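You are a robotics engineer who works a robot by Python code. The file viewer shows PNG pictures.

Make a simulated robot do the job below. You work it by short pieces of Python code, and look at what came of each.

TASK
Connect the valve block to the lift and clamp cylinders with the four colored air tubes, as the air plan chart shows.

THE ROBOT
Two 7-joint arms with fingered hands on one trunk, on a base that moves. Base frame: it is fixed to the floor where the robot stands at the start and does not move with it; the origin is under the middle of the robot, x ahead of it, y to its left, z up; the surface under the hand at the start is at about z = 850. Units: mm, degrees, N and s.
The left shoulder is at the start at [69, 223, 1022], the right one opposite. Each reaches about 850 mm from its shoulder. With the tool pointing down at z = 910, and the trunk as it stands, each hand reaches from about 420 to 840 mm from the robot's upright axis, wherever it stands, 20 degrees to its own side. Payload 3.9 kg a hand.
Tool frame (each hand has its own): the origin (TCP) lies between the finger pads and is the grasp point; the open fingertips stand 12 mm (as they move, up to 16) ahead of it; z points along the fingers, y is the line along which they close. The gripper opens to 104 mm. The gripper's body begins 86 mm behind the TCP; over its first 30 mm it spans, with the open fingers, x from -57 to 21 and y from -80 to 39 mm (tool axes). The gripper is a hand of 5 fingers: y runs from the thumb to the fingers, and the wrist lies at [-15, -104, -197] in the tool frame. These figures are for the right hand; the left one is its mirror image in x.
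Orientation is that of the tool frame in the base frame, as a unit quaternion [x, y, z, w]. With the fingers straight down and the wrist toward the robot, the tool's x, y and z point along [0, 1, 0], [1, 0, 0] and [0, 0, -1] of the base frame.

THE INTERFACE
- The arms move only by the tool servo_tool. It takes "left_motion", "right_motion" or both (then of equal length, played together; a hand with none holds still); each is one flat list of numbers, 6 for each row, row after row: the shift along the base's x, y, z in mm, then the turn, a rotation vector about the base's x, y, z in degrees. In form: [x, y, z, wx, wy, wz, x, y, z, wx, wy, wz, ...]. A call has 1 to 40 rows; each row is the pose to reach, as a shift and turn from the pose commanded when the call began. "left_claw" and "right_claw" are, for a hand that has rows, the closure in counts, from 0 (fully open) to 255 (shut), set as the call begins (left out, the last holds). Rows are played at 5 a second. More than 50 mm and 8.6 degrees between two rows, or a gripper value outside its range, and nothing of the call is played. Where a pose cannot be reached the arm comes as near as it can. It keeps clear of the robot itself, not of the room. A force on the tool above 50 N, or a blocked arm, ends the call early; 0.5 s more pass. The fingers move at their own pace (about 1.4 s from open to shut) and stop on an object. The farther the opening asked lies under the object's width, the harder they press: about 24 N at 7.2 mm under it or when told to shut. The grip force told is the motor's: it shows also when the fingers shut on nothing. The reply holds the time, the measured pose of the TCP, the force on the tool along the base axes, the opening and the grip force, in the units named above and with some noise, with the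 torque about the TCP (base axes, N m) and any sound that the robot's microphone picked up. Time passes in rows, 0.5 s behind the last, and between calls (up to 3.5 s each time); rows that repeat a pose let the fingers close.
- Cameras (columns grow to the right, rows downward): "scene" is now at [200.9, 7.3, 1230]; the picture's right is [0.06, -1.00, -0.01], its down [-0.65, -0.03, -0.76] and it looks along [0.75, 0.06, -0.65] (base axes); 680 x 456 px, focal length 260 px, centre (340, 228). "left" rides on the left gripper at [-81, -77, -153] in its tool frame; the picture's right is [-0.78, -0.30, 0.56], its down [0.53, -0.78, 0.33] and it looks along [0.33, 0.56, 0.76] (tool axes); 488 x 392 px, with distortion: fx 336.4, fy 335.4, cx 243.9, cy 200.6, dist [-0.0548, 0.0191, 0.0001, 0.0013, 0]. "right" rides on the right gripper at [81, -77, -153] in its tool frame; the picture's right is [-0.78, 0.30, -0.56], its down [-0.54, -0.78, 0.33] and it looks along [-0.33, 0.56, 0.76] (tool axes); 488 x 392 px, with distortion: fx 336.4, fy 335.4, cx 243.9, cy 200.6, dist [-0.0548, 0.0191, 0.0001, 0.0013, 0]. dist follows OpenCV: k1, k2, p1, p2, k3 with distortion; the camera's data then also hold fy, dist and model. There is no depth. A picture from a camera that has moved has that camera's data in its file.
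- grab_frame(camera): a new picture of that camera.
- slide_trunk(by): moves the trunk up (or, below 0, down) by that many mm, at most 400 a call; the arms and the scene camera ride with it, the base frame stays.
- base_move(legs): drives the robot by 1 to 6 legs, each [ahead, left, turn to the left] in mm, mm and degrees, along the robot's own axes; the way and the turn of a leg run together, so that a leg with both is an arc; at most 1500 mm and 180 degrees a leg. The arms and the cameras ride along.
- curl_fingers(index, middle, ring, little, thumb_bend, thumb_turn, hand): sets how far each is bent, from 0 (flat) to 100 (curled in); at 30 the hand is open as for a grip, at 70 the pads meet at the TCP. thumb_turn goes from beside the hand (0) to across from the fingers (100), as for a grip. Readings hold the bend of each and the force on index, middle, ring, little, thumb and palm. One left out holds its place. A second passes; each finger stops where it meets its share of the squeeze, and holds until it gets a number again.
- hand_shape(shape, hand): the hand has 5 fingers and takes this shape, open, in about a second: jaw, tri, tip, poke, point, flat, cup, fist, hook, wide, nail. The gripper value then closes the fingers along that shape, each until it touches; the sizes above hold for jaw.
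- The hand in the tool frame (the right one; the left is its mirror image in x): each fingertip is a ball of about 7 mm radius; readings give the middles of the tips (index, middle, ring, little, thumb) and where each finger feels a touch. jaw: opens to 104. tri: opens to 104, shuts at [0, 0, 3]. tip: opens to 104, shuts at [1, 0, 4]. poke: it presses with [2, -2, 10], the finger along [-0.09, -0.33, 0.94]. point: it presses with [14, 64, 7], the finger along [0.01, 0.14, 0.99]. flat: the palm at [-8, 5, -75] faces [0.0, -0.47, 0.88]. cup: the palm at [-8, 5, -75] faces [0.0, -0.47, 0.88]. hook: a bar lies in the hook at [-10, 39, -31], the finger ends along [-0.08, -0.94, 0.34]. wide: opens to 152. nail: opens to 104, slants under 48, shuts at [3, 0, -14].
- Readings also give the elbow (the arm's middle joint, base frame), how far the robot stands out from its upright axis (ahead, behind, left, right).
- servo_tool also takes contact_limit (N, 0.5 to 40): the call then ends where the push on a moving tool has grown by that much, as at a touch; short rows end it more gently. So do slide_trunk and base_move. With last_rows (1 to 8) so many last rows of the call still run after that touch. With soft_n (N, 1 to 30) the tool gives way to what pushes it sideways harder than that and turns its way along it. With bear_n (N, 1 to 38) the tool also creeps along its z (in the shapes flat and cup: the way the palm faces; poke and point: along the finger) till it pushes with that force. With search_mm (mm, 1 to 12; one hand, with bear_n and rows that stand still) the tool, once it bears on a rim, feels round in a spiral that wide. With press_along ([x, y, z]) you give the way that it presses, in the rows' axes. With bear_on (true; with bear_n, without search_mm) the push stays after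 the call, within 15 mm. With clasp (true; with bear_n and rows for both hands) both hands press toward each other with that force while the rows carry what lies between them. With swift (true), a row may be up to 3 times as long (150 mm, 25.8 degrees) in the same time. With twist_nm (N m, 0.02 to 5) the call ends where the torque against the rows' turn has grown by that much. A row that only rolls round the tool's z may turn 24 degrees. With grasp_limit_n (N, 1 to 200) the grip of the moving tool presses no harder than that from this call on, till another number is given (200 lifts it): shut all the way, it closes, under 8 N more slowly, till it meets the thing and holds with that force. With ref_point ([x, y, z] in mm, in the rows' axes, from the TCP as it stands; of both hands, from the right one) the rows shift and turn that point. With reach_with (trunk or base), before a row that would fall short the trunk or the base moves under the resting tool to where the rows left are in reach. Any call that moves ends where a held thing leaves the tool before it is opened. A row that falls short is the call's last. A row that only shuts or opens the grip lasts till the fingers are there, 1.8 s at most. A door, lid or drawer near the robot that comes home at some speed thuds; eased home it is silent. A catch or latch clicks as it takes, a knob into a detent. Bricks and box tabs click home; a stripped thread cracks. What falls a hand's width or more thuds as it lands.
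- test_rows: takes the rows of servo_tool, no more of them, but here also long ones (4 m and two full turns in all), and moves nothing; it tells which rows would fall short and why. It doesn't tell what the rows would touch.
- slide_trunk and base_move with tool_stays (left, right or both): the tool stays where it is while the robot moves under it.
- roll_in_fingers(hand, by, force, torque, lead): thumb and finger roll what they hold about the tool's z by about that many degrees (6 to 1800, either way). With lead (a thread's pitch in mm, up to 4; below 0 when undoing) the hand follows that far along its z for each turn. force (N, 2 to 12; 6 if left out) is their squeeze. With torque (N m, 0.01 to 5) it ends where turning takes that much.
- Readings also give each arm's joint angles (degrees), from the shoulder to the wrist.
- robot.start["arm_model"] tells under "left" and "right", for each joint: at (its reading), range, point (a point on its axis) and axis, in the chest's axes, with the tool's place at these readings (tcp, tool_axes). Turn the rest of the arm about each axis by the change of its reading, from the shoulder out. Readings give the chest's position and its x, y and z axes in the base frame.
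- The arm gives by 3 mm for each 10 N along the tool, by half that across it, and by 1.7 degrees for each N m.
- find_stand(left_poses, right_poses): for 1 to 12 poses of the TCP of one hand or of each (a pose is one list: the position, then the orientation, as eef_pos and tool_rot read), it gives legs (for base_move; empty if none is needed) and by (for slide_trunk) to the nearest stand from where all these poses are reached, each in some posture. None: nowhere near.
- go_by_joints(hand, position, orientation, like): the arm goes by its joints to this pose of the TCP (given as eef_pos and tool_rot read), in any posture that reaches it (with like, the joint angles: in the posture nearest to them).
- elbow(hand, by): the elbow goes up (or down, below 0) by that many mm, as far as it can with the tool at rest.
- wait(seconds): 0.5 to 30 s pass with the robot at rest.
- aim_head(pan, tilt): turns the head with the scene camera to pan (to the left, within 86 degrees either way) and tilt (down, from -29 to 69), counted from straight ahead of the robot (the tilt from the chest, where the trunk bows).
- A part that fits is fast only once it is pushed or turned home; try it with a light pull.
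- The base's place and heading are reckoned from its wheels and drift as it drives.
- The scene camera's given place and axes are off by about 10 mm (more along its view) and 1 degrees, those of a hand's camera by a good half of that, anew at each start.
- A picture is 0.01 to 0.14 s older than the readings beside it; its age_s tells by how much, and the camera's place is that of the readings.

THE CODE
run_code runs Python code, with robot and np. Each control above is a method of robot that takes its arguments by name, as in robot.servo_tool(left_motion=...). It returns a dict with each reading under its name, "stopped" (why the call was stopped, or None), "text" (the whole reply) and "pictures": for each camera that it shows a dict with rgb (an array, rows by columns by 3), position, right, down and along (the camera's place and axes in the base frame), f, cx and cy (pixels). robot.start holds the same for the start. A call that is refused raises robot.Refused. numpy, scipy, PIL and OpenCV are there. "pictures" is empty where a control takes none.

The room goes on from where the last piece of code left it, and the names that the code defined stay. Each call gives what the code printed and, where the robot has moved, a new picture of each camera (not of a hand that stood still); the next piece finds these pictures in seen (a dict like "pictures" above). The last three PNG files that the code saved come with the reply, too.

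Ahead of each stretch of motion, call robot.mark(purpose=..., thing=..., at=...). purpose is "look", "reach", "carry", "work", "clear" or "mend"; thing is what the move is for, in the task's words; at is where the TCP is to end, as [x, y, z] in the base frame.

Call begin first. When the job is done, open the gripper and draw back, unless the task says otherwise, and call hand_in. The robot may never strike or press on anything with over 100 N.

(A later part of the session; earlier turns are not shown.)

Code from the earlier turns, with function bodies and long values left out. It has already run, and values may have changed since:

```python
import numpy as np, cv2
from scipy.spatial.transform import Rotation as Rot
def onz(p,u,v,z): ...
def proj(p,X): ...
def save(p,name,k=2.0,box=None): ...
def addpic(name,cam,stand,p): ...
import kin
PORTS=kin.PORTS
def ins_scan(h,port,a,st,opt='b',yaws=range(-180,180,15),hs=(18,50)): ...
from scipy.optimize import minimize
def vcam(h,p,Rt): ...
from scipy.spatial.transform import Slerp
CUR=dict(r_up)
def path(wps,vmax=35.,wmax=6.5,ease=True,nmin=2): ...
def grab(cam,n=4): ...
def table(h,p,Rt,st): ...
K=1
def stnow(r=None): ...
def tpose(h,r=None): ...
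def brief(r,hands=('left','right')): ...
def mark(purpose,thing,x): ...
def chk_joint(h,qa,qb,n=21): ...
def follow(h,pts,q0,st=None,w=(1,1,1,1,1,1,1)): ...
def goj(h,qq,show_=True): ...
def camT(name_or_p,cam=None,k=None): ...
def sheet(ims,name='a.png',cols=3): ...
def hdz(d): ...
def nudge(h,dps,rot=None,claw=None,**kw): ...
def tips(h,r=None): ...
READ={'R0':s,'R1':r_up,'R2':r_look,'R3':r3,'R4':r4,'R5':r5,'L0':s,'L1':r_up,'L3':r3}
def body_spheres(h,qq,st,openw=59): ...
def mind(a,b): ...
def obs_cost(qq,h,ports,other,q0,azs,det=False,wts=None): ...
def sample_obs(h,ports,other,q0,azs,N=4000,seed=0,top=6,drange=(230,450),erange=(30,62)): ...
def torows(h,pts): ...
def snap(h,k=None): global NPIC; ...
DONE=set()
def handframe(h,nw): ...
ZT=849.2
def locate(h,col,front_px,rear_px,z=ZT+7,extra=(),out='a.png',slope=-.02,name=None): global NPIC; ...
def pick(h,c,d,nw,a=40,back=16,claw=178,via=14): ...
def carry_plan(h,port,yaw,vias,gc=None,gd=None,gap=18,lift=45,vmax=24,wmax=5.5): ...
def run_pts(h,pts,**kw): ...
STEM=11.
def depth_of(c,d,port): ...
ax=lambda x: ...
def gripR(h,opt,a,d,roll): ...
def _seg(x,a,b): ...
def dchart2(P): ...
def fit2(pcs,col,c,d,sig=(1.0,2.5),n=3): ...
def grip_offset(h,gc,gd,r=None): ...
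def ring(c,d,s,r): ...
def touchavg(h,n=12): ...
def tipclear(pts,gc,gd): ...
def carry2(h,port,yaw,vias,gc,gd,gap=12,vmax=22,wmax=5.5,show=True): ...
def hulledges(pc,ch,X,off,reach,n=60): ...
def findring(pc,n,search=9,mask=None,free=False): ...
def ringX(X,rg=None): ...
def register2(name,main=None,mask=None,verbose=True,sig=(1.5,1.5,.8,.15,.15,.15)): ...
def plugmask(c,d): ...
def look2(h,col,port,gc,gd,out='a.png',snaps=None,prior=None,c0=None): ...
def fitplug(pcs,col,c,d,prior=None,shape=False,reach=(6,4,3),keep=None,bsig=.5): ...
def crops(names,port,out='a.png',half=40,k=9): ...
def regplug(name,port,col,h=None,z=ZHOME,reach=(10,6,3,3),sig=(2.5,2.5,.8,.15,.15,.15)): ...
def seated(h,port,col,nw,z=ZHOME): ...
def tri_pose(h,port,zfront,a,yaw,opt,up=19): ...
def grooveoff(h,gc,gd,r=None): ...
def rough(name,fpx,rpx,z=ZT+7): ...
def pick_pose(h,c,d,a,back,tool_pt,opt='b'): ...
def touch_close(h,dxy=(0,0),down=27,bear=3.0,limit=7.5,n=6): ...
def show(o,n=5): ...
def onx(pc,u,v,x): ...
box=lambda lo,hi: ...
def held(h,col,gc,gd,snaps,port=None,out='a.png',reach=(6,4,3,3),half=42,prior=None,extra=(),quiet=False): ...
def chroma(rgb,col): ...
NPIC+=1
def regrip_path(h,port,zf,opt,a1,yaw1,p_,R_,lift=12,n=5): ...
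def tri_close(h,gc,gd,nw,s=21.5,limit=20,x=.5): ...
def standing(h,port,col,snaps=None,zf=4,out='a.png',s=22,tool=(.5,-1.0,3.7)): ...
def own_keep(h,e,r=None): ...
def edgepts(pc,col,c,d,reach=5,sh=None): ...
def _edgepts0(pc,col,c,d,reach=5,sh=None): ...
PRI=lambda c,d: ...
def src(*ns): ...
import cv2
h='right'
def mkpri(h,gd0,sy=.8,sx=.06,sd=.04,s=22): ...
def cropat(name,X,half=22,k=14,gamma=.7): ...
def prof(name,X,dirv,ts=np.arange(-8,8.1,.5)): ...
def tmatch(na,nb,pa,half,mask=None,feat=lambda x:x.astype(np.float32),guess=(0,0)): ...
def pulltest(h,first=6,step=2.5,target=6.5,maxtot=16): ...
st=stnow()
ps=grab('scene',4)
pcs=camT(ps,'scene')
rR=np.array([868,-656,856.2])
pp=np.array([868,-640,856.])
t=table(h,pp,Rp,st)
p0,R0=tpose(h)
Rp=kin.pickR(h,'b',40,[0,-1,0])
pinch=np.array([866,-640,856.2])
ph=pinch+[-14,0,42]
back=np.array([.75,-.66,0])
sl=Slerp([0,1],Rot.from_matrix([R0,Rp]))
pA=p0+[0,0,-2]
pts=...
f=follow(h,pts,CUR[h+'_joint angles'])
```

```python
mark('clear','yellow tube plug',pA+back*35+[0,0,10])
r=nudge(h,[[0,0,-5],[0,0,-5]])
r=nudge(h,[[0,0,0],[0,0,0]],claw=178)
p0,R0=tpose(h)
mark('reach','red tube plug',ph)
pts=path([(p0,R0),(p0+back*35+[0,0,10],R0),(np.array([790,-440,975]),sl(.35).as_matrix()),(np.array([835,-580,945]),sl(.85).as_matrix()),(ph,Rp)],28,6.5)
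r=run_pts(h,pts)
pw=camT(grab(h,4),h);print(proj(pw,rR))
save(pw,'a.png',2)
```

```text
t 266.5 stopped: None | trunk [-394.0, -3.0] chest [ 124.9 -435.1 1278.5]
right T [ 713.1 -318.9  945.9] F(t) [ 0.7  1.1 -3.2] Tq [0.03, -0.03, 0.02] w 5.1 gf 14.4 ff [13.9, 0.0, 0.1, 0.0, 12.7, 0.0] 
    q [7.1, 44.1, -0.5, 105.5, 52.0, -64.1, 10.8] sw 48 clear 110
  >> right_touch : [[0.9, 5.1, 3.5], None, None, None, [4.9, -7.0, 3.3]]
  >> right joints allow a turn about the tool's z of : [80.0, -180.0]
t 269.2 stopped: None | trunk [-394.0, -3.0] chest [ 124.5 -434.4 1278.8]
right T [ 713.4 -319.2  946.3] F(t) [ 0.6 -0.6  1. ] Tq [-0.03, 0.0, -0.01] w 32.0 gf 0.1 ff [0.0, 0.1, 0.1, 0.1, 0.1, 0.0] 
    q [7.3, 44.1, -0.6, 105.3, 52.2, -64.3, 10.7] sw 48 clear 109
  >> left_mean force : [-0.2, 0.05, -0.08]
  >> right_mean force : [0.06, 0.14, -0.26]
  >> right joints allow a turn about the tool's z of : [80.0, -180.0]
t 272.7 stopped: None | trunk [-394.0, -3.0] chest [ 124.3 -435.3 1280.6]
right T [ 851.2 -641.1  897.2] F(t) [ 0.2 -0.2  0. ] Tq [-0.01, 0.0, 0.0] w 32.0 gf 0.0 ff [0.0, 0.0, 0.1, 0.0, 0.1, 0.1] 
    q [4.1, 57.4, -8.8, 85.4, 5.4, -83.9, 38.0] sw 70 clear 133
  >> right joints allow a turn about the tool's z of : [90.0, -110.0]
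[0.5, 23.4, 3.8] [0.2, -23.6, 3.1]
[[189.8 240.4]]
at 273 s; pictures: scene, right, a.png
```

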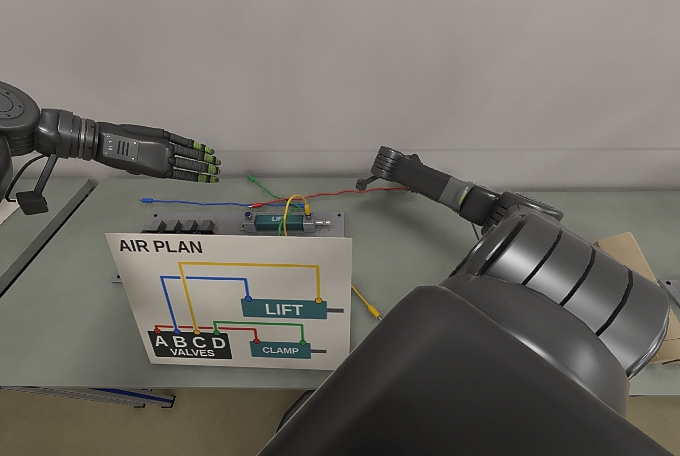

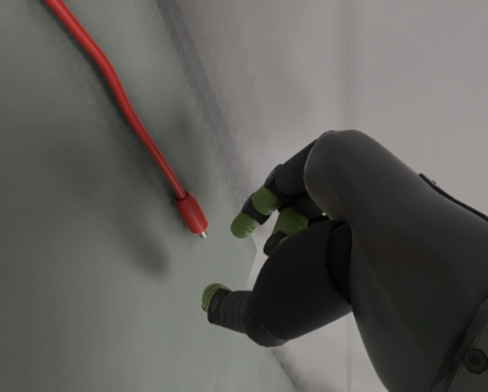

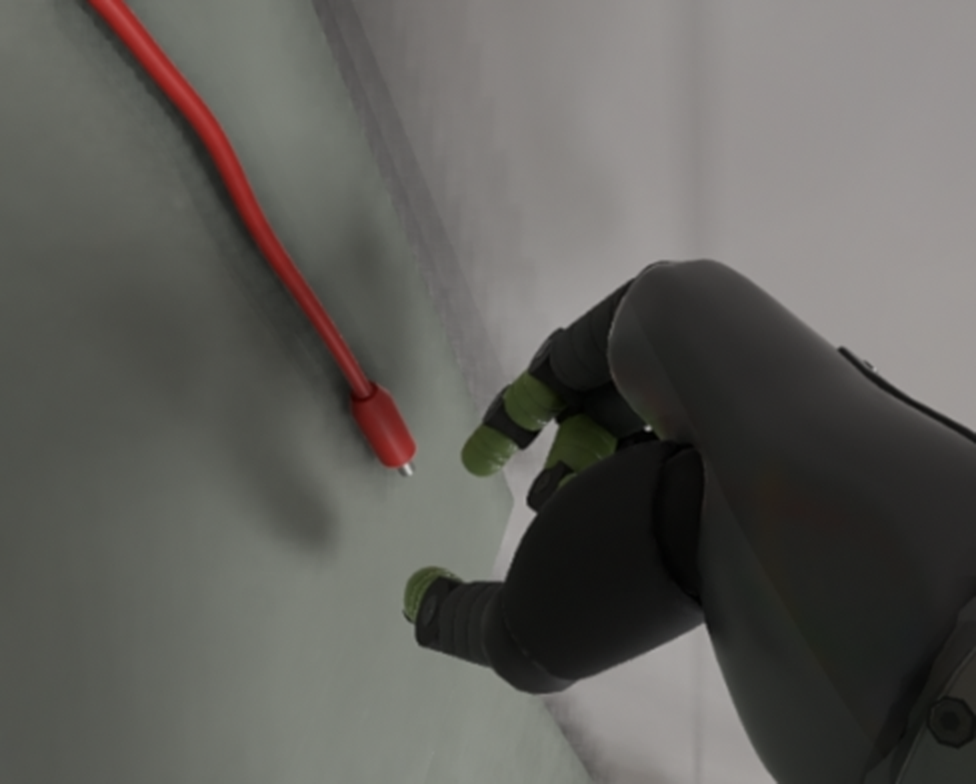

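```python
c,d,nw=locate(h,'r',(199,226),(184,200))
pw=camT(nw)
for px in ((156,0),(200,105),(235,190),(256,250)): print(onz(pw,*px,ZT))
for px in ((175,0),(215,105),(250,205)): print('upper',onz(pw,*px,ZT), onx(pw,*px,930))
print(handframe(h,nw)[0],tpose(h)[0])
```

```text
w103 no ports
w103 front [ 881.9 -658.4  856.1] dir [-0.007, -1.0, -0.011] az -90 [(66, -0.35, 0.07)]
[ 944.6 -532.8  849.2]
[ 947.3 -604.3  849.2]
[ 949.8 -698.8  849.2]
[ 945.7 -797.1  849.2]
upper [ 962.8 -540.1  849.2] [ 930.  -529.8  870.3]
upper [ 965.9 -617.8  849.2] [ 930.  -592.2  871.9]
upper [ 965.3 -740.2  849.2] [ 930.  -692.5  871.6]
[ 852.3 -640.8  897.5] [ 851.2 -641.1  897.2]
at 273 s; pictures: a.png
```

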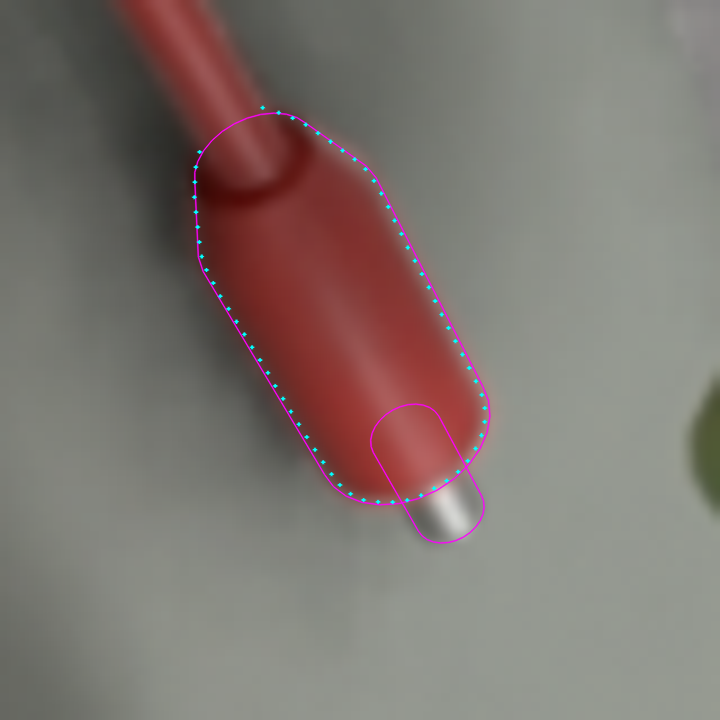

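```python
cR,dR_=c.copy(),d.copy()
Rp=kin.pickR(h,'b',46,d);ptcp,_,pinch=pick_pose(h,c,d,46,19,[.5,-1,4])
mark('reach','red tube plug',ptcp)
ptcp,Rp,pinch=pick(h,c,d,nw,a=46,back=19,claw=178,via=15)
pw=camT(grab(h,2),h)
c,d,nw=locate(h,'r',proj(pw,cR-3*dR_)[0],proj(pw,cR-30*dR_)[0])
p_h,R_h=handframe(h,nw);f=np.array(CUR[h+'_fingertips']);print('tips',p_h+R_h@f[0],p_h+R_h@f[4],'want',c-19*hdz(d))
```

```text
[ 16.3  51.1 -17.2  70.   -3.5 -80.1  35.   65.  100.4  -6.3  43.3] (np.float64(-6.300865643742895), np.float64(30.321024796265753))
t 274.3 stopped: None | trunk [-394.0, -3.0] chest [ 124.5 -434.9 1280.6]
right T [ 882.3 -638.1  874.7] F(t) [-0.7 -0.5  0.4] Tq [0.02, 0.02, -0.04] w 32.0 gf 0.0 ff [0.0, 0.0, 0.0, 0.1, 0.0, 0.1] 
    q [15.5, 51.6, -16.9, 71.3, -3.4, -80.7, 35.4] sw 65 clear 103
  >> right joints allow a turn about the tool's z of : [60.0, -90.0]
w104 no ports
w104 front [ 882.1 -658.1  856.3] dir [-0.015, -1.0, 0.005] az -91 [(65, -0.47, 0.06)]
tips [ 907.1 -640.   871.8] [ 860.1 -639.3  872.2] want [ 882.3 -639.1  856.3]
at 274 s; pictures: scene, right, a.png
```

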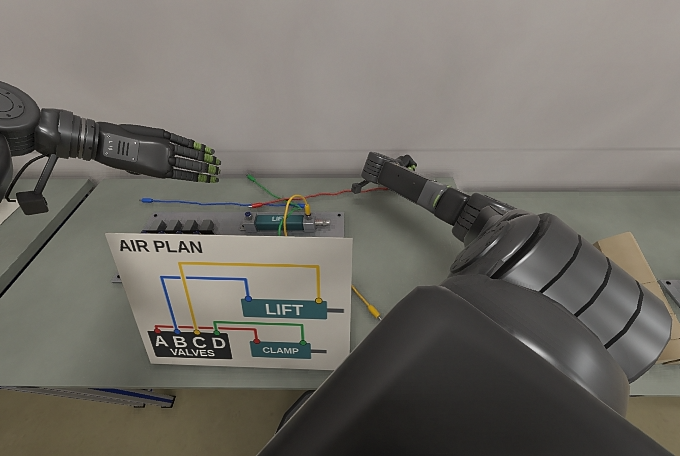

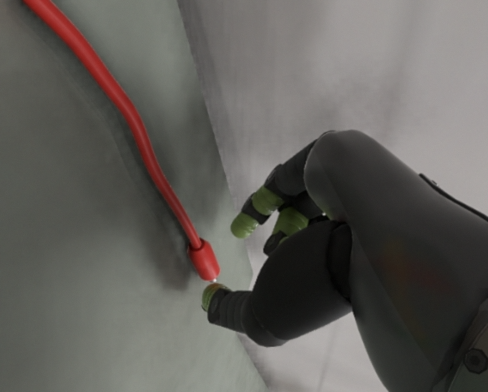

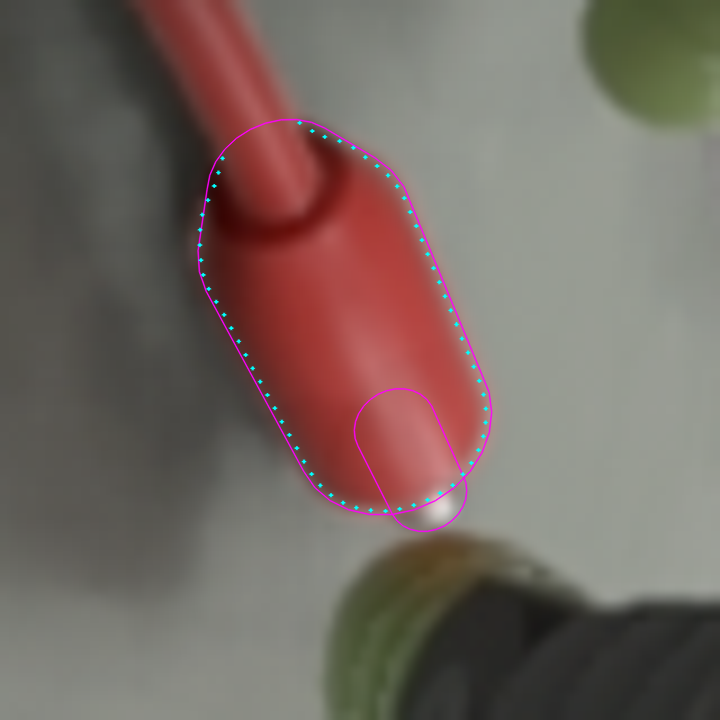

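```python
r=touch_close(h,dxy=(-.6,.3),down=25,bear=3.3,limit=9)
NPIC+=1;nw=f'w{NPIC}';addpic(nw,h,K,grab(h,6));READ[nw]=CUR
p_h,R_h=handframe(h,nw)
gc,gd=(c-p_h)@R_h,d@R_h
gc,gd,c,d=held(h,'r',gc,gd,[(None,nw)],None,prior=lambda cc,dd:[((p_h+R_h@(cc-13*dd))[2]-856.2)/1.5,((cc-19*dd)[1]+1.5)/.7]);grip_offset(h,gc,gd)
```

```text
t 275.9 stopped: stopped in row 6 (right hand): the force on the tool changed by as much as was asked; the commanded pose now lies on the row's line, as far along as the tool got | trunk [-394.0, -3.0] chest [ 124.7 -435.1 1280.6]
right T [ 881.6 -636.6  861.4] F(t) [-0.4 -0.2 -0.2] Tq [0.02, -0.03, -0.02] w 32.0 gf 0.0 ff [0.0, 0.0, 0.0, 0.0, 0.0, 0.0] 
    q [15.6, 50.3, -17.5, 69.3, -4.5, -79.2, 36.4] sw 65 clear 104
  >> right joints allow a turn about the tool's z of : [60.0, -90.0]
  >> stopped in row 6 (right hand) : the force on the tool changed by as much as was asked; the commanded pose now lies on the row's line, as far along as the tool got
[[0.5, 23.4, 3.8], [-9.2, -4.0, -46.9], [-25.1, -6.3, -55.8], [-36.2, -9.4, -62.2], [0.2, -23.6, 3.1]]
t 278.7 stopped: None | trunk [-394.0, -3.0] chest [ 124.5 -435.9 1279.8]
right T [ 882.5 -637.4  862. ] F(t) [0.  0.1 3.8] Tq [-0.02, -0.01, -0.03] w 8.3 gf 8.4 ff [7.8, 0.0, 0.1, 0.0, 8.5, 0.1] 
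    q [15.6, 50.3, -17.4, 69.3, -4.5, -79.2, 36.3] sw 65 clear 104
  >> left_mean force : [0.01, 0.07, -0.11]
  >> right_mean force : [0.1, -0.15, 4.05]
  >> right_touch : [[1.6, 5.8, 3.6], None, None, None, [0.6, -7.5, 4.1]]
  >> right joints allow a turn about the tool's z of : [60.0, -90.0]
[[1.2, 10.2, 3.9], [-7.2, -2.7, -58.0], [-25.0, -5.2, -65.0], [-36.3, -5.0, -70.0], [-1.1, -12.9, 2.9]]
in hand [-9.9 -0.2 18.3] [-0.684, 0.068, 0.727] [(12, 0.12, 0.05)] 
front [ 882.5 -657.4  856.3] dir [0.059, -0.998, -0.013] tilt 89.3 tcp(cam)-tcp(read) [ 0.3  0.  -0.2]
outward of index 1.8, of thumb 4.2; pinch 17.7 behind the front
at 279 s; pictures: scene, right, a.png
```

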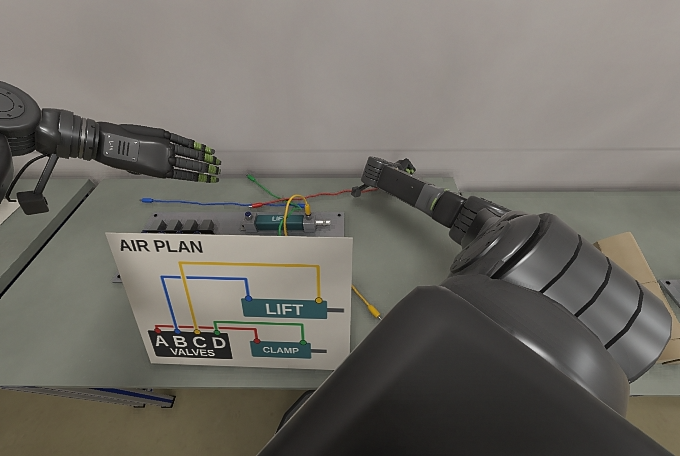

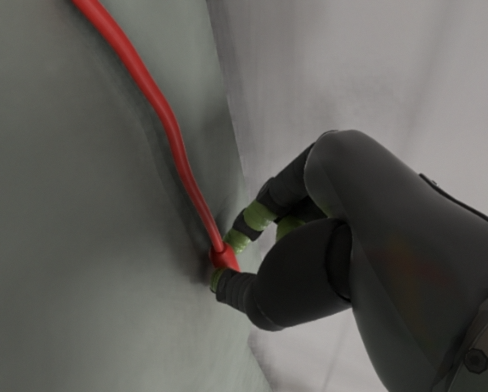

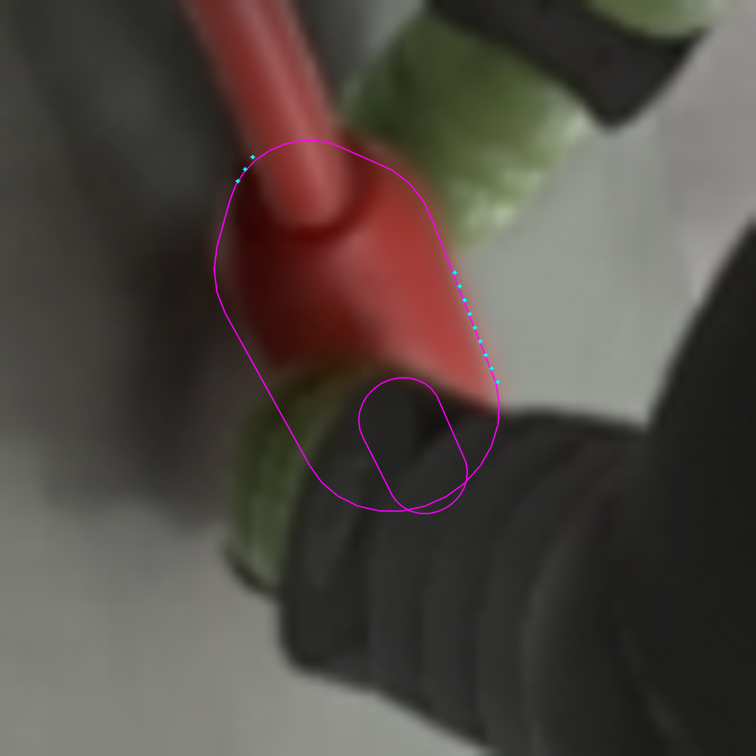

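```python
gd=kin.plugdir(h,'b',46)+[0,.03,0];gd/=np.linalg.norm(gd);gc=np.array([.1,-1.4,3.4])+np.array([.72,0,.69])*1.5+18.5*gd
print(gc,gd)
vias=[(878,-632,900,0.0),(850,-560,1010,.25),(790,-400,1085,.55),(715,-240,1085,.85),(625,-165,1030,1.)]
for yaw in (165,180):
    pts,f,ph=carry2(h,'Crear',yaw,vias,gc,gd,gap=16,vmax=26,wmax=6)
sp_l=body_spheres('left',CUR['left_joint angles'],st)
print([round(mind(body_spheres(h,x[:7],st,12),sp_l)) for x in f])
```

```text
[-11.7  -0.8  17.7] [-0.7  0.   0.7]
yaw 165 rows 31 rot 110 min clear [11.7 -4.4 42.4] tip 13.0 end [ 30.3  16.6  -3.4  79.6  66.6 -86.9  -3.9  17.1  17.  102.   57.9] [ 593.8 -159.9  965.1]
[[  15.7   51.1  -17.1   70.8   -3.8  -80.3   35.5   65.1  103.4   -4.4   42.4   11.4]
 [  13.6   55.7  -12.9   80.4    3.5  -85.3   30.9   65.6  108.8    2.4   88.3   56.7]
 [  12.8   59.7   -6.7   88.1   15.9  -88.3   24.    64.1  112.2   12.1  131.7   99.3]
 [  15.9   61.1   -2.7   91.8   26.8  -92.1   17.8   60.1  113.    23.9  168.2  134.7]
 [  22.    60.2   -1.3   93.    35.5  -96.6   13.2   54.6  112.4   34.7  197.5  162.4]
 [  29.7   57.4   -2.1   92.6   41.3 -101.4   10.8   48.6  111.6   42.9  222.   185.2]
 [  36.5   53.3   -3.2   91.2   45.7 -105.1    9.6   42.6  110.    52.7  234.1  199. ]
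 [  41.    48.7   -3.8   89.2   50.1 -106.5    9.4   37.6  107.2   64.3  213.9  180. ]
 [  43.5   43.3   -3.5   86.2   53.9 -106.1    8.5   32.6   98.5   75.8  196.3  152.8]
 [  45.7   38.3   -3.7   82.7   57.6 -104.5    7.6   28.6   76.7   88.2  188.1  139.3]
 [  47.    33.2   -3.4   79.    61.5 -102.5    6.1   24.6   54.6   97.   185.6  140. ]
 [  46.4   28.1   -2.8   77.6   64.7 -100.4    5.1   21.1   33.6  104.9  173.6  145.9]
 [  43.3   23.6   -2.8   78.4   66.2  -97.1    4.4   19.1   18.5  124.3  143.6  122. ]
 [  38.6   19.6   -2.4   78.5   68.5  -93.3    0.9   17.1   11.7  143.1  110.8   85.4]
 [  32.8   17.5   -3.    80.    67.3  -89.2   -1.7   17.1   14.8  116.2   74.1   38.2]
 [  30.3   16.6   -3.4   79.6   66.6  -86.9   -3.9   17.1   17.   102.    57.9   13. ]]
yaw 180 rows 31 rot 118 min clear [-9.3 -4.4 42.4] tip 13.0 end [ 39.5  15.8  -7.   64.9  70.9 -95.2 -17.8  17.6  -7.8 122.2  57. ] [ 593.6 -158.9  965.1]
[[  15.7   51.1  -17.1   70.8   -3.8  -80.3   35.5   65.1  103.4   -4.4   42.4   11.4]
 [  13.6   55.7  -12.9   80.4    3.7  -85.2   30.3   65.6  108.6    2.4   87.9   56.7]
 [  13.2   60.1   -7.3   87.8   17.   -88.1   22.1   64.6  110.9   12.5  130.9   99.6]
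 [  17.    61.6   -3.8   91.    28.4  -92.    14.3   60.6  109.5   24.8  166.9  135.1]
 [  24.    60.6   -3.3   91.3   37.5  -96.8    8.3   55.1  106.1   31.5  195.6  162.8]
 [  32.5   57.7   -4.8   90.    43.6 -102.1    4.7   49.1  102.3   39.3  219.9  185.7]
 [  40.    53.5   -6.3   87.5   48.3 -106.3    2.5   43.1   97.4   48.8  228.   199.9]
 [  45.1   48.6   -7.4   84.1   53.  -108.3    1.    38.1   90.9   60.3  210.   181. ]
 [  48.4   43.    -7.4   79.5   56.9 -108.7   -1.1   33.1   82.    71.5  193.3  153.8]
 [  51.4   37.7   -8.    74.1   60.9 -107.9   -3.3   29.1   72.8   75.8  186.2  139.9]
 [  53.7   32.3   -7.9   68.1   64.9 -106.9   -6.2   25.1   50.9   69.9  186.9  140.1]
 [  53.9   27.1   -7.2   64.7   68.4 -105.8   -8.3   21.6   29.4   75.4  169.1  146.3]
 [  51.3   22.6   -7.    64.5   70.4 -103.4   -9.5   19.6    9.1   93.5  141.8  122.1]
 [  47.5   18.6   -6.4   63.4   72.7 -100.9  -13.5   17.6   -8.8  111.3  109.9   85.3]
 [  41.9   16.6   -6.8   65.2   71.7  -97.3  -15.7   17.6   -8.7  134.9   74.2   38.2]
 [  39.5   15.8   -7.    64.9   70.9  -95.2  -17.8   17.6   -7.8  122.2   57.    13. ]]
[326, 316, 313, 312, 303, 289, 277, 268, 259, 252, 245, 240, 235, 230, 223, 217, 209, 193, 171, 149, 127, 104, 84, 70, 63, 58, 51, 48, 40, 32, 30]
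at 279 s; pictures: none, as the robot has not moved
```

```python
for yaw in (150,165,180):
    Ri=kin.insR(h,gd,yaw);pi=np.array(PORTS['Crear'])+[0,0,STEM]-Ri@gc
    t=table(h,pi,Ri,st);print(yaw);print(np.c_[kin.SW,t[0][:,0],t[1][:,0]][2:14:1].round())
    qi=t[1][8,0];sp=body_spheres(h,qi,st,12);D=np.linalg.norm(sp[0][:,None]-sp_l[0][None],axis=-1)-sp[1][:,None]-sp_l[1][None];i,j=np.unravel_index(D.argmin(),D.shape);print(D.min(),i,j,sp[0][i],sp_l[0][j])
print(tips('left'))
```

```text
150
[[ 15.  30.  21.  15.  -0.  91.  57. -79.   8.]
 [ 22.  45.  21.  20.  -6.  91.  62. -74.  11.]
 [ 30.  56.  22.  25. -11.  91.  66. -69.  13.]
 [ 38.  60.  23.  30. -17.  91.  70. -64.  16.]
 [ 45.  60.  26.  35. -24.  91.  74. -58.  18.]
 [ 52.  60.  29.  39. -31.  91.  78. -53.  19.]
 [ 60.  60.  33.  43. -39.  91.  83. -47.  20.]
 [ 68.  60.  38.  47. -48.  91.  87. -42.  21.]
 [ 75.  60.  44.  50. -59.  91.  92. -36.  21.]
 [ 82.  60.  51.  52. -70.  91.  98. -31.  20.]
 [ 90.  60.  60.  54. -82.  91. 105. -25.  18.]
 [ 98.  46.  68.  54. -94.  91. 115. -20.  13.]]
46.30626280474915 14 27 [ 596.6 -247.5 1117.6] [ 618.8 -169.9 1128. ]
165
[[ 15.  13.  29.  15.  -2.  78.  65. -87.  -6.]
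 [ 22.  30.  30.  20.  -8.  78.  70. -83.  -4.]
 [ 30.  44.  31.  24. -14.  78.  76. -78.  -3.]
 [ 38.  54.  32.  28. -21.  78.  81. -73.  -2.]
 [ 45.  60.  34.  33. -28.  78.  87. -68.  -1.]
 [ 52.  60.  37.  36. -35.  78.  92. -63.  -1.]
 [ 60.  60.  41.  40. -44.  78.  98. -58.  -2.]
 [ 68.  60.  45.  43. -52.  78. 104. -54.  -3.]
 [ 75.  60.  51.  46. -62.  78. 111. -49.  -5.]
 [ 82.  60.  57.  47. -73.  78. 119. -44.  -8.]
 [ 90.  60.  63.  48. -83.  78. 128. -40. -12.]
 [ 98.  60.  70.  48. -94.  78. 137. -37. -17.]]
38.46819473624346 14 27 [ 619.  -242.7 1117.6] [ 618.8 -169.9 1128. ]
180
[[ 15. -12.  38.  14.  -5.  64.  68. -96. -20.]
 [ 22.   2.  39.  18. -11.  64.  75. -92. -19.]
 [ 30.  13.  40.  22. -18.  64.  81. -88. -18.]
 [ 38.  22.  42.  25. -25.  64.  87. -84. -17.]
 [ 45.  30.  44.  29. -33.  64.  93. -80. -17.]
 [ 52.  39.  46.  32. -40.  64. 100. -75. -18.]
 [ 60.  48.  49.  34. -49.  64. 106. -71. -19.]
 [ 68.  57.  53.  37. -57.  64. 113. -68. -20.]
 [ 75.  60.  57.  38. -66.  64. 120. -64. -22.]
 [ 82.  60.  62.  40. -76.  64. 128. -61. -25.]
 [ 90.  60.  67.  40. -85.  64. 136. -57. -28.]
 [ 98.  60.  72.  40. -95.  64. 144. -55. -32.]]
31.418296813344412 14 27 [ 639.3 -232.2 1117.6] [ 618.8 -169.9 1128. ]
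[[ 614.2 -167.3 1123.6]
 [ 626.4 -171.  1135.1]
 [ 635.2 -175.4 1149.4]
 [ 634.5 -172.7 1174. ]
 [ 639.6  -53.7 1137.5]]
at 279 s; pictures: none, as the robot has not moved
```

```python
Ri=kin.insR(h,gd,160);pi=np.array(PORTS['Crear'])+[0,0,STEM]-Ri@gc
t=table(h,pi,Ri,st);qi=t[1][8,0];sp=body_spheres(h,qi,st,12)
t2=table(h,pi+[40,-10,80],Ri,st);sp2=body_spheres(h,t2[1][8,0],st,12);oth=(np.r_[sp[0],sp2[0]],np.r_[sp[1],sp2[1]])
ql=np.array(CUR['left_joint angles'])
obs_cost(ql,'left',['Crear','Lrear'],oth,ql,80,det=True)
o=minimize(obs_cost,ql,args=('left',['Crear','Lrear'],oth,ql,80),method='BFGS',options=dict(maxiter=60));obs_cost(o.x,'left',['Crear','Lrear'],oth,ql,80,det=True)
res=sample_obs('left',['Crear','Lrear'],oth,ql,80,N=3000,top=4)
```

```text
q [  79.    -0.7  -57.5   48.   103.4  -79.  -119.7] tcp [ 628.1 -111.9 1133.9] cam [ 482.3   -8.8 1197.2] 
 px [[464.0, 128.0], [412.0, 237.0]] dist [335.8 386.6] el [56.5 46.4] az [125.3 148.4] clear 53 41 19 cost 244
 q [  71.2   -5.4  -40.2   30.9  103.1  -88.8 -164.2] tcp [ 632.7 -101.4 1099.4] cam [ 515.8   47.7 1095.5] 
 px [[431.0, 50.0], [456.0, 194.0]] dist [283.6 328.2] el [38.9 32.9] az [109.5 134.6] clear 40 50 60 cost 110
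 q [  73.6   -3.5  -51.    30.5  113.9  -85.9 -164.2] tcp [ 632.9 -101.3 1099.4] cam [ 515.    47.  1097.1] 
 px [[433.0, 53.0], [455.0, 197.0]] dist [284.3 329.2] el [39.2 33.1] az [109.8 134.9] clear 40 50 59 cost 110
 q [  73.6   -2.3  -54.    32.   117.2  -84.3 -164.4] tcp [ 632.6 -100.5 1099.8] cam [ 513.9   47.2 1095.9] 
 px [[433.0, 50.0], [456.0, 194.0]] dist [283.9 329.2] el [39.  32.9] az [110.1 135. ] clear 40 50 59 cost 110
 q [  73.4    0.4  -57.1   37.   119.8  -80.4 -164.3] tcp [ 633.6  -96.1 1105.1] cam [ 511.8   49.  1099.7] 
 px [[426.0, 34.0], [452.0, 177.0]] dist [288.3 333.7] el [39.3 33.2] az [110.4 135. ] clear 40 50 57 cost 111
 q [  74.5   -0.2  -56.7   29.8  107.3  -73.5 -151.6] tcp [ 641.8  -19.  1055.2] cam [ 484.4   80.2 1091.3] 
 px [[310.0, 34.0], [310.0, 154.0]] dist [314.9 365. ] el [33.6 28.5] az [113.6 134.6] clear 40 53 59 cost 119
at 279 s; pictures: none, as the robot has not moved
```

```python
ko=np.array([[600,-140,1040],[640,-110,1030],[700,-110,980],[620,-150,1100]],float)
oth2=(np.r_[oth[0],ko],np.r_[oth[1],[20]*4])
for x0 in (res[3][1],res[0][1]):
    o=minimize(obs_cost,x0,args=('left',['Crear','Lrear'],oth2,ql,80),method='BFGS',options=dict(maxiter=80));obs_cost(o.x,'left',['Crear','Lrear'],oth2,ql,80,det=True)
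    if x0 is res[3][1]: qL=o.x
yaw=162
Ri=kin.insR(h,gd,yaw);pi=np.array(PORTS['Crear'])+[0,0,STEM]-Ri@gc
p0,R0=tpose(h);sl=Slerp([0,1],Rot.from_matrix([R0,Ri]))
pts1=path([(p0,R0),(p0+[-2,2,30],R0),(np.array([855,-570,1000.]),sl(.22).as_matrix()),(np.array([805,-440,1090.]),sl(.5).as_matrix())],24,6)
f=follow(h,pts1,CUR[h+'_joint angles']);print(len(pts1),f[-1])
t=table(h,pi+[12,0,85],Ri,st);qe=t[1][8,0];print(qe)
print(chk_joint(h,f[-1,:7],qe,11))
f2=follow(h,path([(pi+[12,0,85],Ri),(pi+[0,0,14],Ri)],15),qe);print(f2[-1])
spL=body_spheres('left',qL,st);print([round(mind(body_spheres(h,f[-1,:7]*(1-x)+qe*x,st,12),spL)) for x in np.linspace(0,1,11)])
```

```text
q [  61.6    5.   -41.    29.9  111.7  -73.2 -164. ] tcp [ 607.6   17.3 1003.3] cam [439.2 102.6 986.8] 
 px [[284.0, 34.0], [301.0, 143.0]] dist [310.7 375.3] el [12.9 10.7] az [119.8 137.1] clear 40 50 62 cost 125
 q [  62.5    6.   -44.3   31.1  113.8  -72.6 -164. ] tcp [ 607.4   18.2 1008.7] cam [440.  105.8 994.2] 
 px [[284.0, 35.0], [302.0, 143.0]] dist [314.7 378.3] el [14.1 11.7] az [119.4 136.7] clear 45 50 63 cost 125
16 [  38.1   53.    -2.    90.8   48.1 -106.2   10.    40.6  108.3   54.4  240. ]
[ 47.   44.4 -42.1  86.   97.1 -61.6  10.9]
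[[   0.   805.  -440.  1090.   108.2   54.4  240.   125. ]
 [  10.   794.3 -404.1 1078.9  110.1   62.4  212.4  135.7]
 [  20.   779.9 -369.2 1068.8  113.    73.8  188.8  150.1]
 [  30.   762.4 -335.8 1060.   117.1   87.8  170.9  167.6]
 [  40.   742.4 -304.2 1052.7  117.9  103.6  157.4  187.6]
 [  50.   720.5 -274.8 1046.8  113.8  121.1  150.   209.5]
 [  60.   697.3 -247.7 1042.3  109.8  137.   147.5  217.4]
 [  70.   673.6 -222.9 1039.2  105.8  144.9  137.2  196.3]
 [  80.   649.8 -200.3 1037.4  101.9  152.8  125.1  175.5]
 [  90.   626.6 -179.8 1036.5   98.   139.2  119.8  155.6]
 [ 100.   604.6 -161.2 1036.2   93.6  122.3  117.   136.5]]
[ 40.1  41.3 -42.5  82.   95.8 -56.7   3.6  60.   85.3  97.5  56.9]
[330, 330, 330, 310, 271, 233, 197, 164, 134, 107, 85]
at 279 s; pictures: none, as the robot has not moved
```

```python
def oc2(qq,hh,ports,oth,q0,az,elmin=31):
    S_,E_,W_,p_,R_=kin.fk(hh,qq,st);pc=vcam(hh,p_,R_);v=pc['position']-np.array(PORTS[ports[0]]);el=np.degrees(np.arcsin(v[2]/np.linalg.norm(v)))
    return obs_cost(qq,hh,ports,oth,q0,az)+max(0,elmin-el)**2
for x0 in (res[3][1],res[0][1]):
    o=minimize(oc2,x0,args=('left',['Crear','Lrear'],oth2,ql,80),method='BFGS',options=dict(maxiter=80));obs_cost(o.x,'left',['Crear','Lrear'],oth2,ql,80,det=True)
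    if x0 is res[3][1]: qL=o.x
print(chk_joint('left',ql,qL,6))
_,_,_,pL,RL=kin.fk('left',qL,st)
ptsL=path([tpose('left'),(pL,RL)],12,3.2);fL=follow('left',ptsL,ql);print(len(ptsL));print(fL[::3]);print(fL[-1])
pc=vcam('left',pL,RL);print({n:proj(pc,np.array(PORTS[n]))[0].round() for n in PORTS})
```

```text
q [  74.2    3.3  -53.8   30.   104.5  -74.6 -146.1] tcp [ 619.8   24.1 1052.3] cam [ 455.   107.  1095.5] 
 px [[294.0, 34.0], [285.0, 141.0]] dist [348.2 402.1] el [30.8 26.3] az [116.7 134.9] clear 42 50 54 cost 131
 q [  82.2    5.9  -86.9   29.8  138.3  -67.5 -153.8] tcp [ 621.3   23.5 1055.2] cam [ 458.3  110.6 1096.8] 
 px [[288.0, 34.0], [284.0, 142.0]] dist [350.4 403. ] el [30.8 26.5] az [115.9 134.1] clear 41 50 57 cost 134
[[   0.   626.7 -113.  1136.1  115.2   54.8  236.3  135.1]
 [  20.   629.8  -85.8 1122.3  104.3   41.6  222.7  136.9]
 [  40.   630.7  -58.4 1107.2   96.4   40.3  211.1  138. ]
 [  60.   629.1  -31.  1090.8   92.1   52.   202.1  138.5]
 [  80.   625.1   -3.7 1073.2   91.4   40.9  183.6  139.3]
 [ 100.   618.6   23.  1054.6   95.6   39.6  165.5  144.4]]
16
[[  78.8   -0.5  -57.5   47.2  103.5  -78.9 -120.9   55.8  112.    50.5  232. ]
 [  77.4    1.4  -57.6   45.9  103.8  -77.5 -125.    55.8  101.6   39.3  216.4]
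 [  76.2    2.9  -57.6   43.3  104.3  -76.1 -129.9   55.8   93.7   41.7  203.7]
 [  75.     3.5  -56.1   39.4  103.8  -75.5 -135.4   54.3   89.4   41.5  193.6]
 [  74.4    3.3  -54.4   33.7  103.8  -75.  -141.9   52.8   90.8   37.   174.9]
 [  74.5    2.4  -53.3   27.9  104.2  -75.  -147.3   51.8   94.6   41.6  163.1]]
[  74.5    2.4  -53.3   27.9  104.2  -75.  -147.3   51.8   94.6   41.6  163.1]
{'A': array([539., 329.]), 'B': array([474., 264.]), 'C': array([422., 213.]), 'D': array([380., 171.]), 'Lrear': array([285., 141.]), 'Lrod': array([228.,  74.]), 'Crear': array([294.,  34.]), 'Crod': array([244.,  -4.])}
at 279 s; pictures: none, as the robot has not moved
```

```python
def both(ptsR,ptsL,**kw):
    n=max(len(ptsR),len(ptsL));ptsR=list(ptsR)+[ptsR[-1]]*(n-len(ptsR));ptsL=list(ptsL)+[ptsL[-1]]*(n-len(ptsL))
    r=robot.servo_tool(right_motion=torows('right',ptsR),left_motion=torows('left',ptsL),**kw);brief(r);return r
mark('carry','red tube plug to the clamp cylinder rear port',pi)
pre=[(p0+[0,0,z],R0) for z in (3,9,17)]
pts1=pre+path([(p0+[0,0,17],R0),(p0+[-3,4,40],R0),(np.array([855,-570,1000.]),sl(.22).as_matrix()),(np.array([805,-440,1090.]),sl(.5).as_matrix())],24,6)
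ptsL=path([tpose('left'),(pL+[0,-4,0],RL)],10,2.7)
print(len(pts1),len(ptsL))
r=both(pts1,ptsL,right_claw=255,grasp_limit_n=11)
print(r['right_fingertips'][0],r['right_fingertips'][4])
```

```text
18 18
t 283.3 stopped: None | trunk [-394.0, -3.0] chest [ 125.7 -435.3 1279.5]
left T [ 620.4   18.2 1054.7] F(t) [-0.4  0.2 -0.1] Tq [0.01, -0.02, 0.03] w 103.5 gf 0.1 ff [0.0, 0.0, 0.1, 0.0, 0.0, 0.0] 
    q [73.3, 3.3, -52.1, 32.2, 102.3, -74.7, -144.4] sw 51 clear 91
right T [ 804.5 -438.8 1089.4] F(t) [ 0.2 -0.4  0.2] Tq [-0.03, -0.04, 0.04] w 9.3 gf 10.4 ff [9.7, 0.0, 0.0, 0.0, 8.7, 0.1] 
    q [38.6, 56.5, -5.9, 91.2, 52.1, -104.0, 12.6] sw 46 clear 108
  >> right_touch : [[2.3, 4.6, 3.9], None, None, None, [3.2, -7.6, 3.3]]
  >> left joints allow a turn about the tool's z of : [50.0, -90.0]
  >> right joints allow a turn about the tool's z of : [130.0, -80.0]
[2.1, 9.5, 3.9] [1.0, -12.8, 3.5]
at 283 s; pictures: scene, right, left
```

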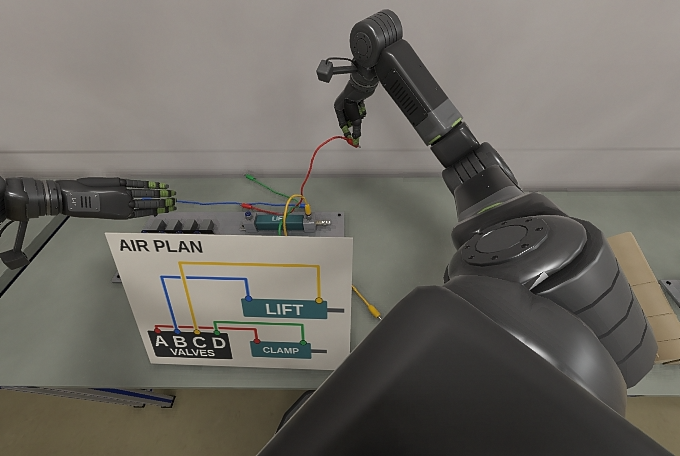

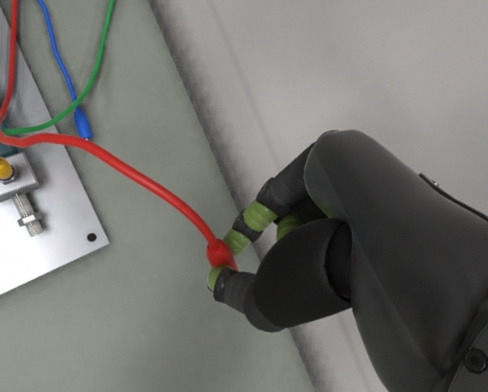

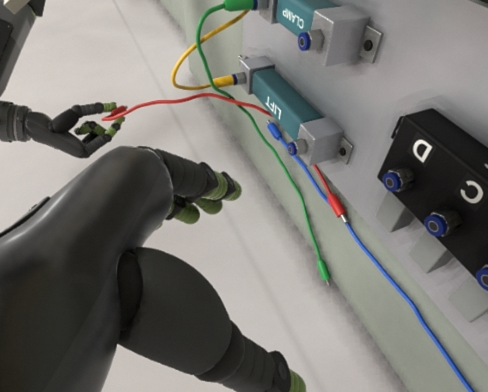

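```python
print(chk_joint(h,CUR['right_joint angles'],qe,6))
r=goj(h,qe)
sn=snap(h)
for n in sn: register2(n)
gc,gd,c,d=held(h,'r',gc,gd,[sn],'Crear',prior=mkpri(h,gd,.6,.25,.08,18));grip_offset(h,gc,gd)
sheet([cv2.resize(camT(n)['rgb'],(976,784),interpolation=cv2.INTER_CUBIC) for n in sn],'b.png',cols=2)
```

```text
[[   0.   804.5 -440.9 1091.1  108.4   54.8  240.9  125.5]
 [  20.   778.1 -372.1 1067.3  112.2   74.6  186.8  151.9]
 [  40.   741.  -308.3 1050.   120.6  103.7  153.4  189. ]
 [  60.   697.1 -251.4 1039.5  113.8  135.1  142.9  218.1]
 [  80.   650.6 -202.4 1035.3  103.5  151.6  123.1  177.2]
 [ 100.   605.6 -160.7 1035.5   93.3  123.6  115.9  137.8]]
t 286.1 stopped: None | trunk [-394.0, -3.0] chest [ 125.  -434.7 1278.2]
right T [ 605.6 -160.7 1039. ] F(t) [ 0.  -0.2  0.2] Tq [-0.02, 0.01, 0.02] w 9.3 gf 11.2 ff [9.1, 0.0, 0.0, 0.0, 8.4, 0.0] 
    q [45.9, 44.0, -39.5, 87.0, 95.8, -63.2, 11.6] sw 58 clear 91
  >> right_touch : [[2.1, 5.3, 5.7], None, None, None, [1.7, -7.9, 4.1]]
o106 pe [0.16, 0.21, -0.59, 0.03, 0.02, 0.01] {'C': [0.1, 0.3], 'D': [-0.0, -0.1], 'Crear': [-0.1, -0.2]}
w106 pe [0.66, 0.57, 0.4, -0.09, 0.04, 0.02] {'A': [-0.2, -0.1], 'B': [-0.0, 0.2], 'C': [0.4, 0.4], 'Crear': [-0.0, -0.3]}
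in hand [-10.7  -1.3  17.3] [-0.784, -0.002, 0.621] [(27, -0.46, 0.08), (25, -0.33, 0.15)] 
front [ 601.3 -160.3 1019.2] dir [0.116, -0.075, -0.99] tilt 8.0 tcp(cam)-tcp(read) [0.3 0.8 0.1]
tip - port [13.  -0.9 91. ]
outward of index 2.6, of thumb 4.5; pinch 17.7 behind the front
at 286 s; pictures: scene, right, a.png, b.png
```

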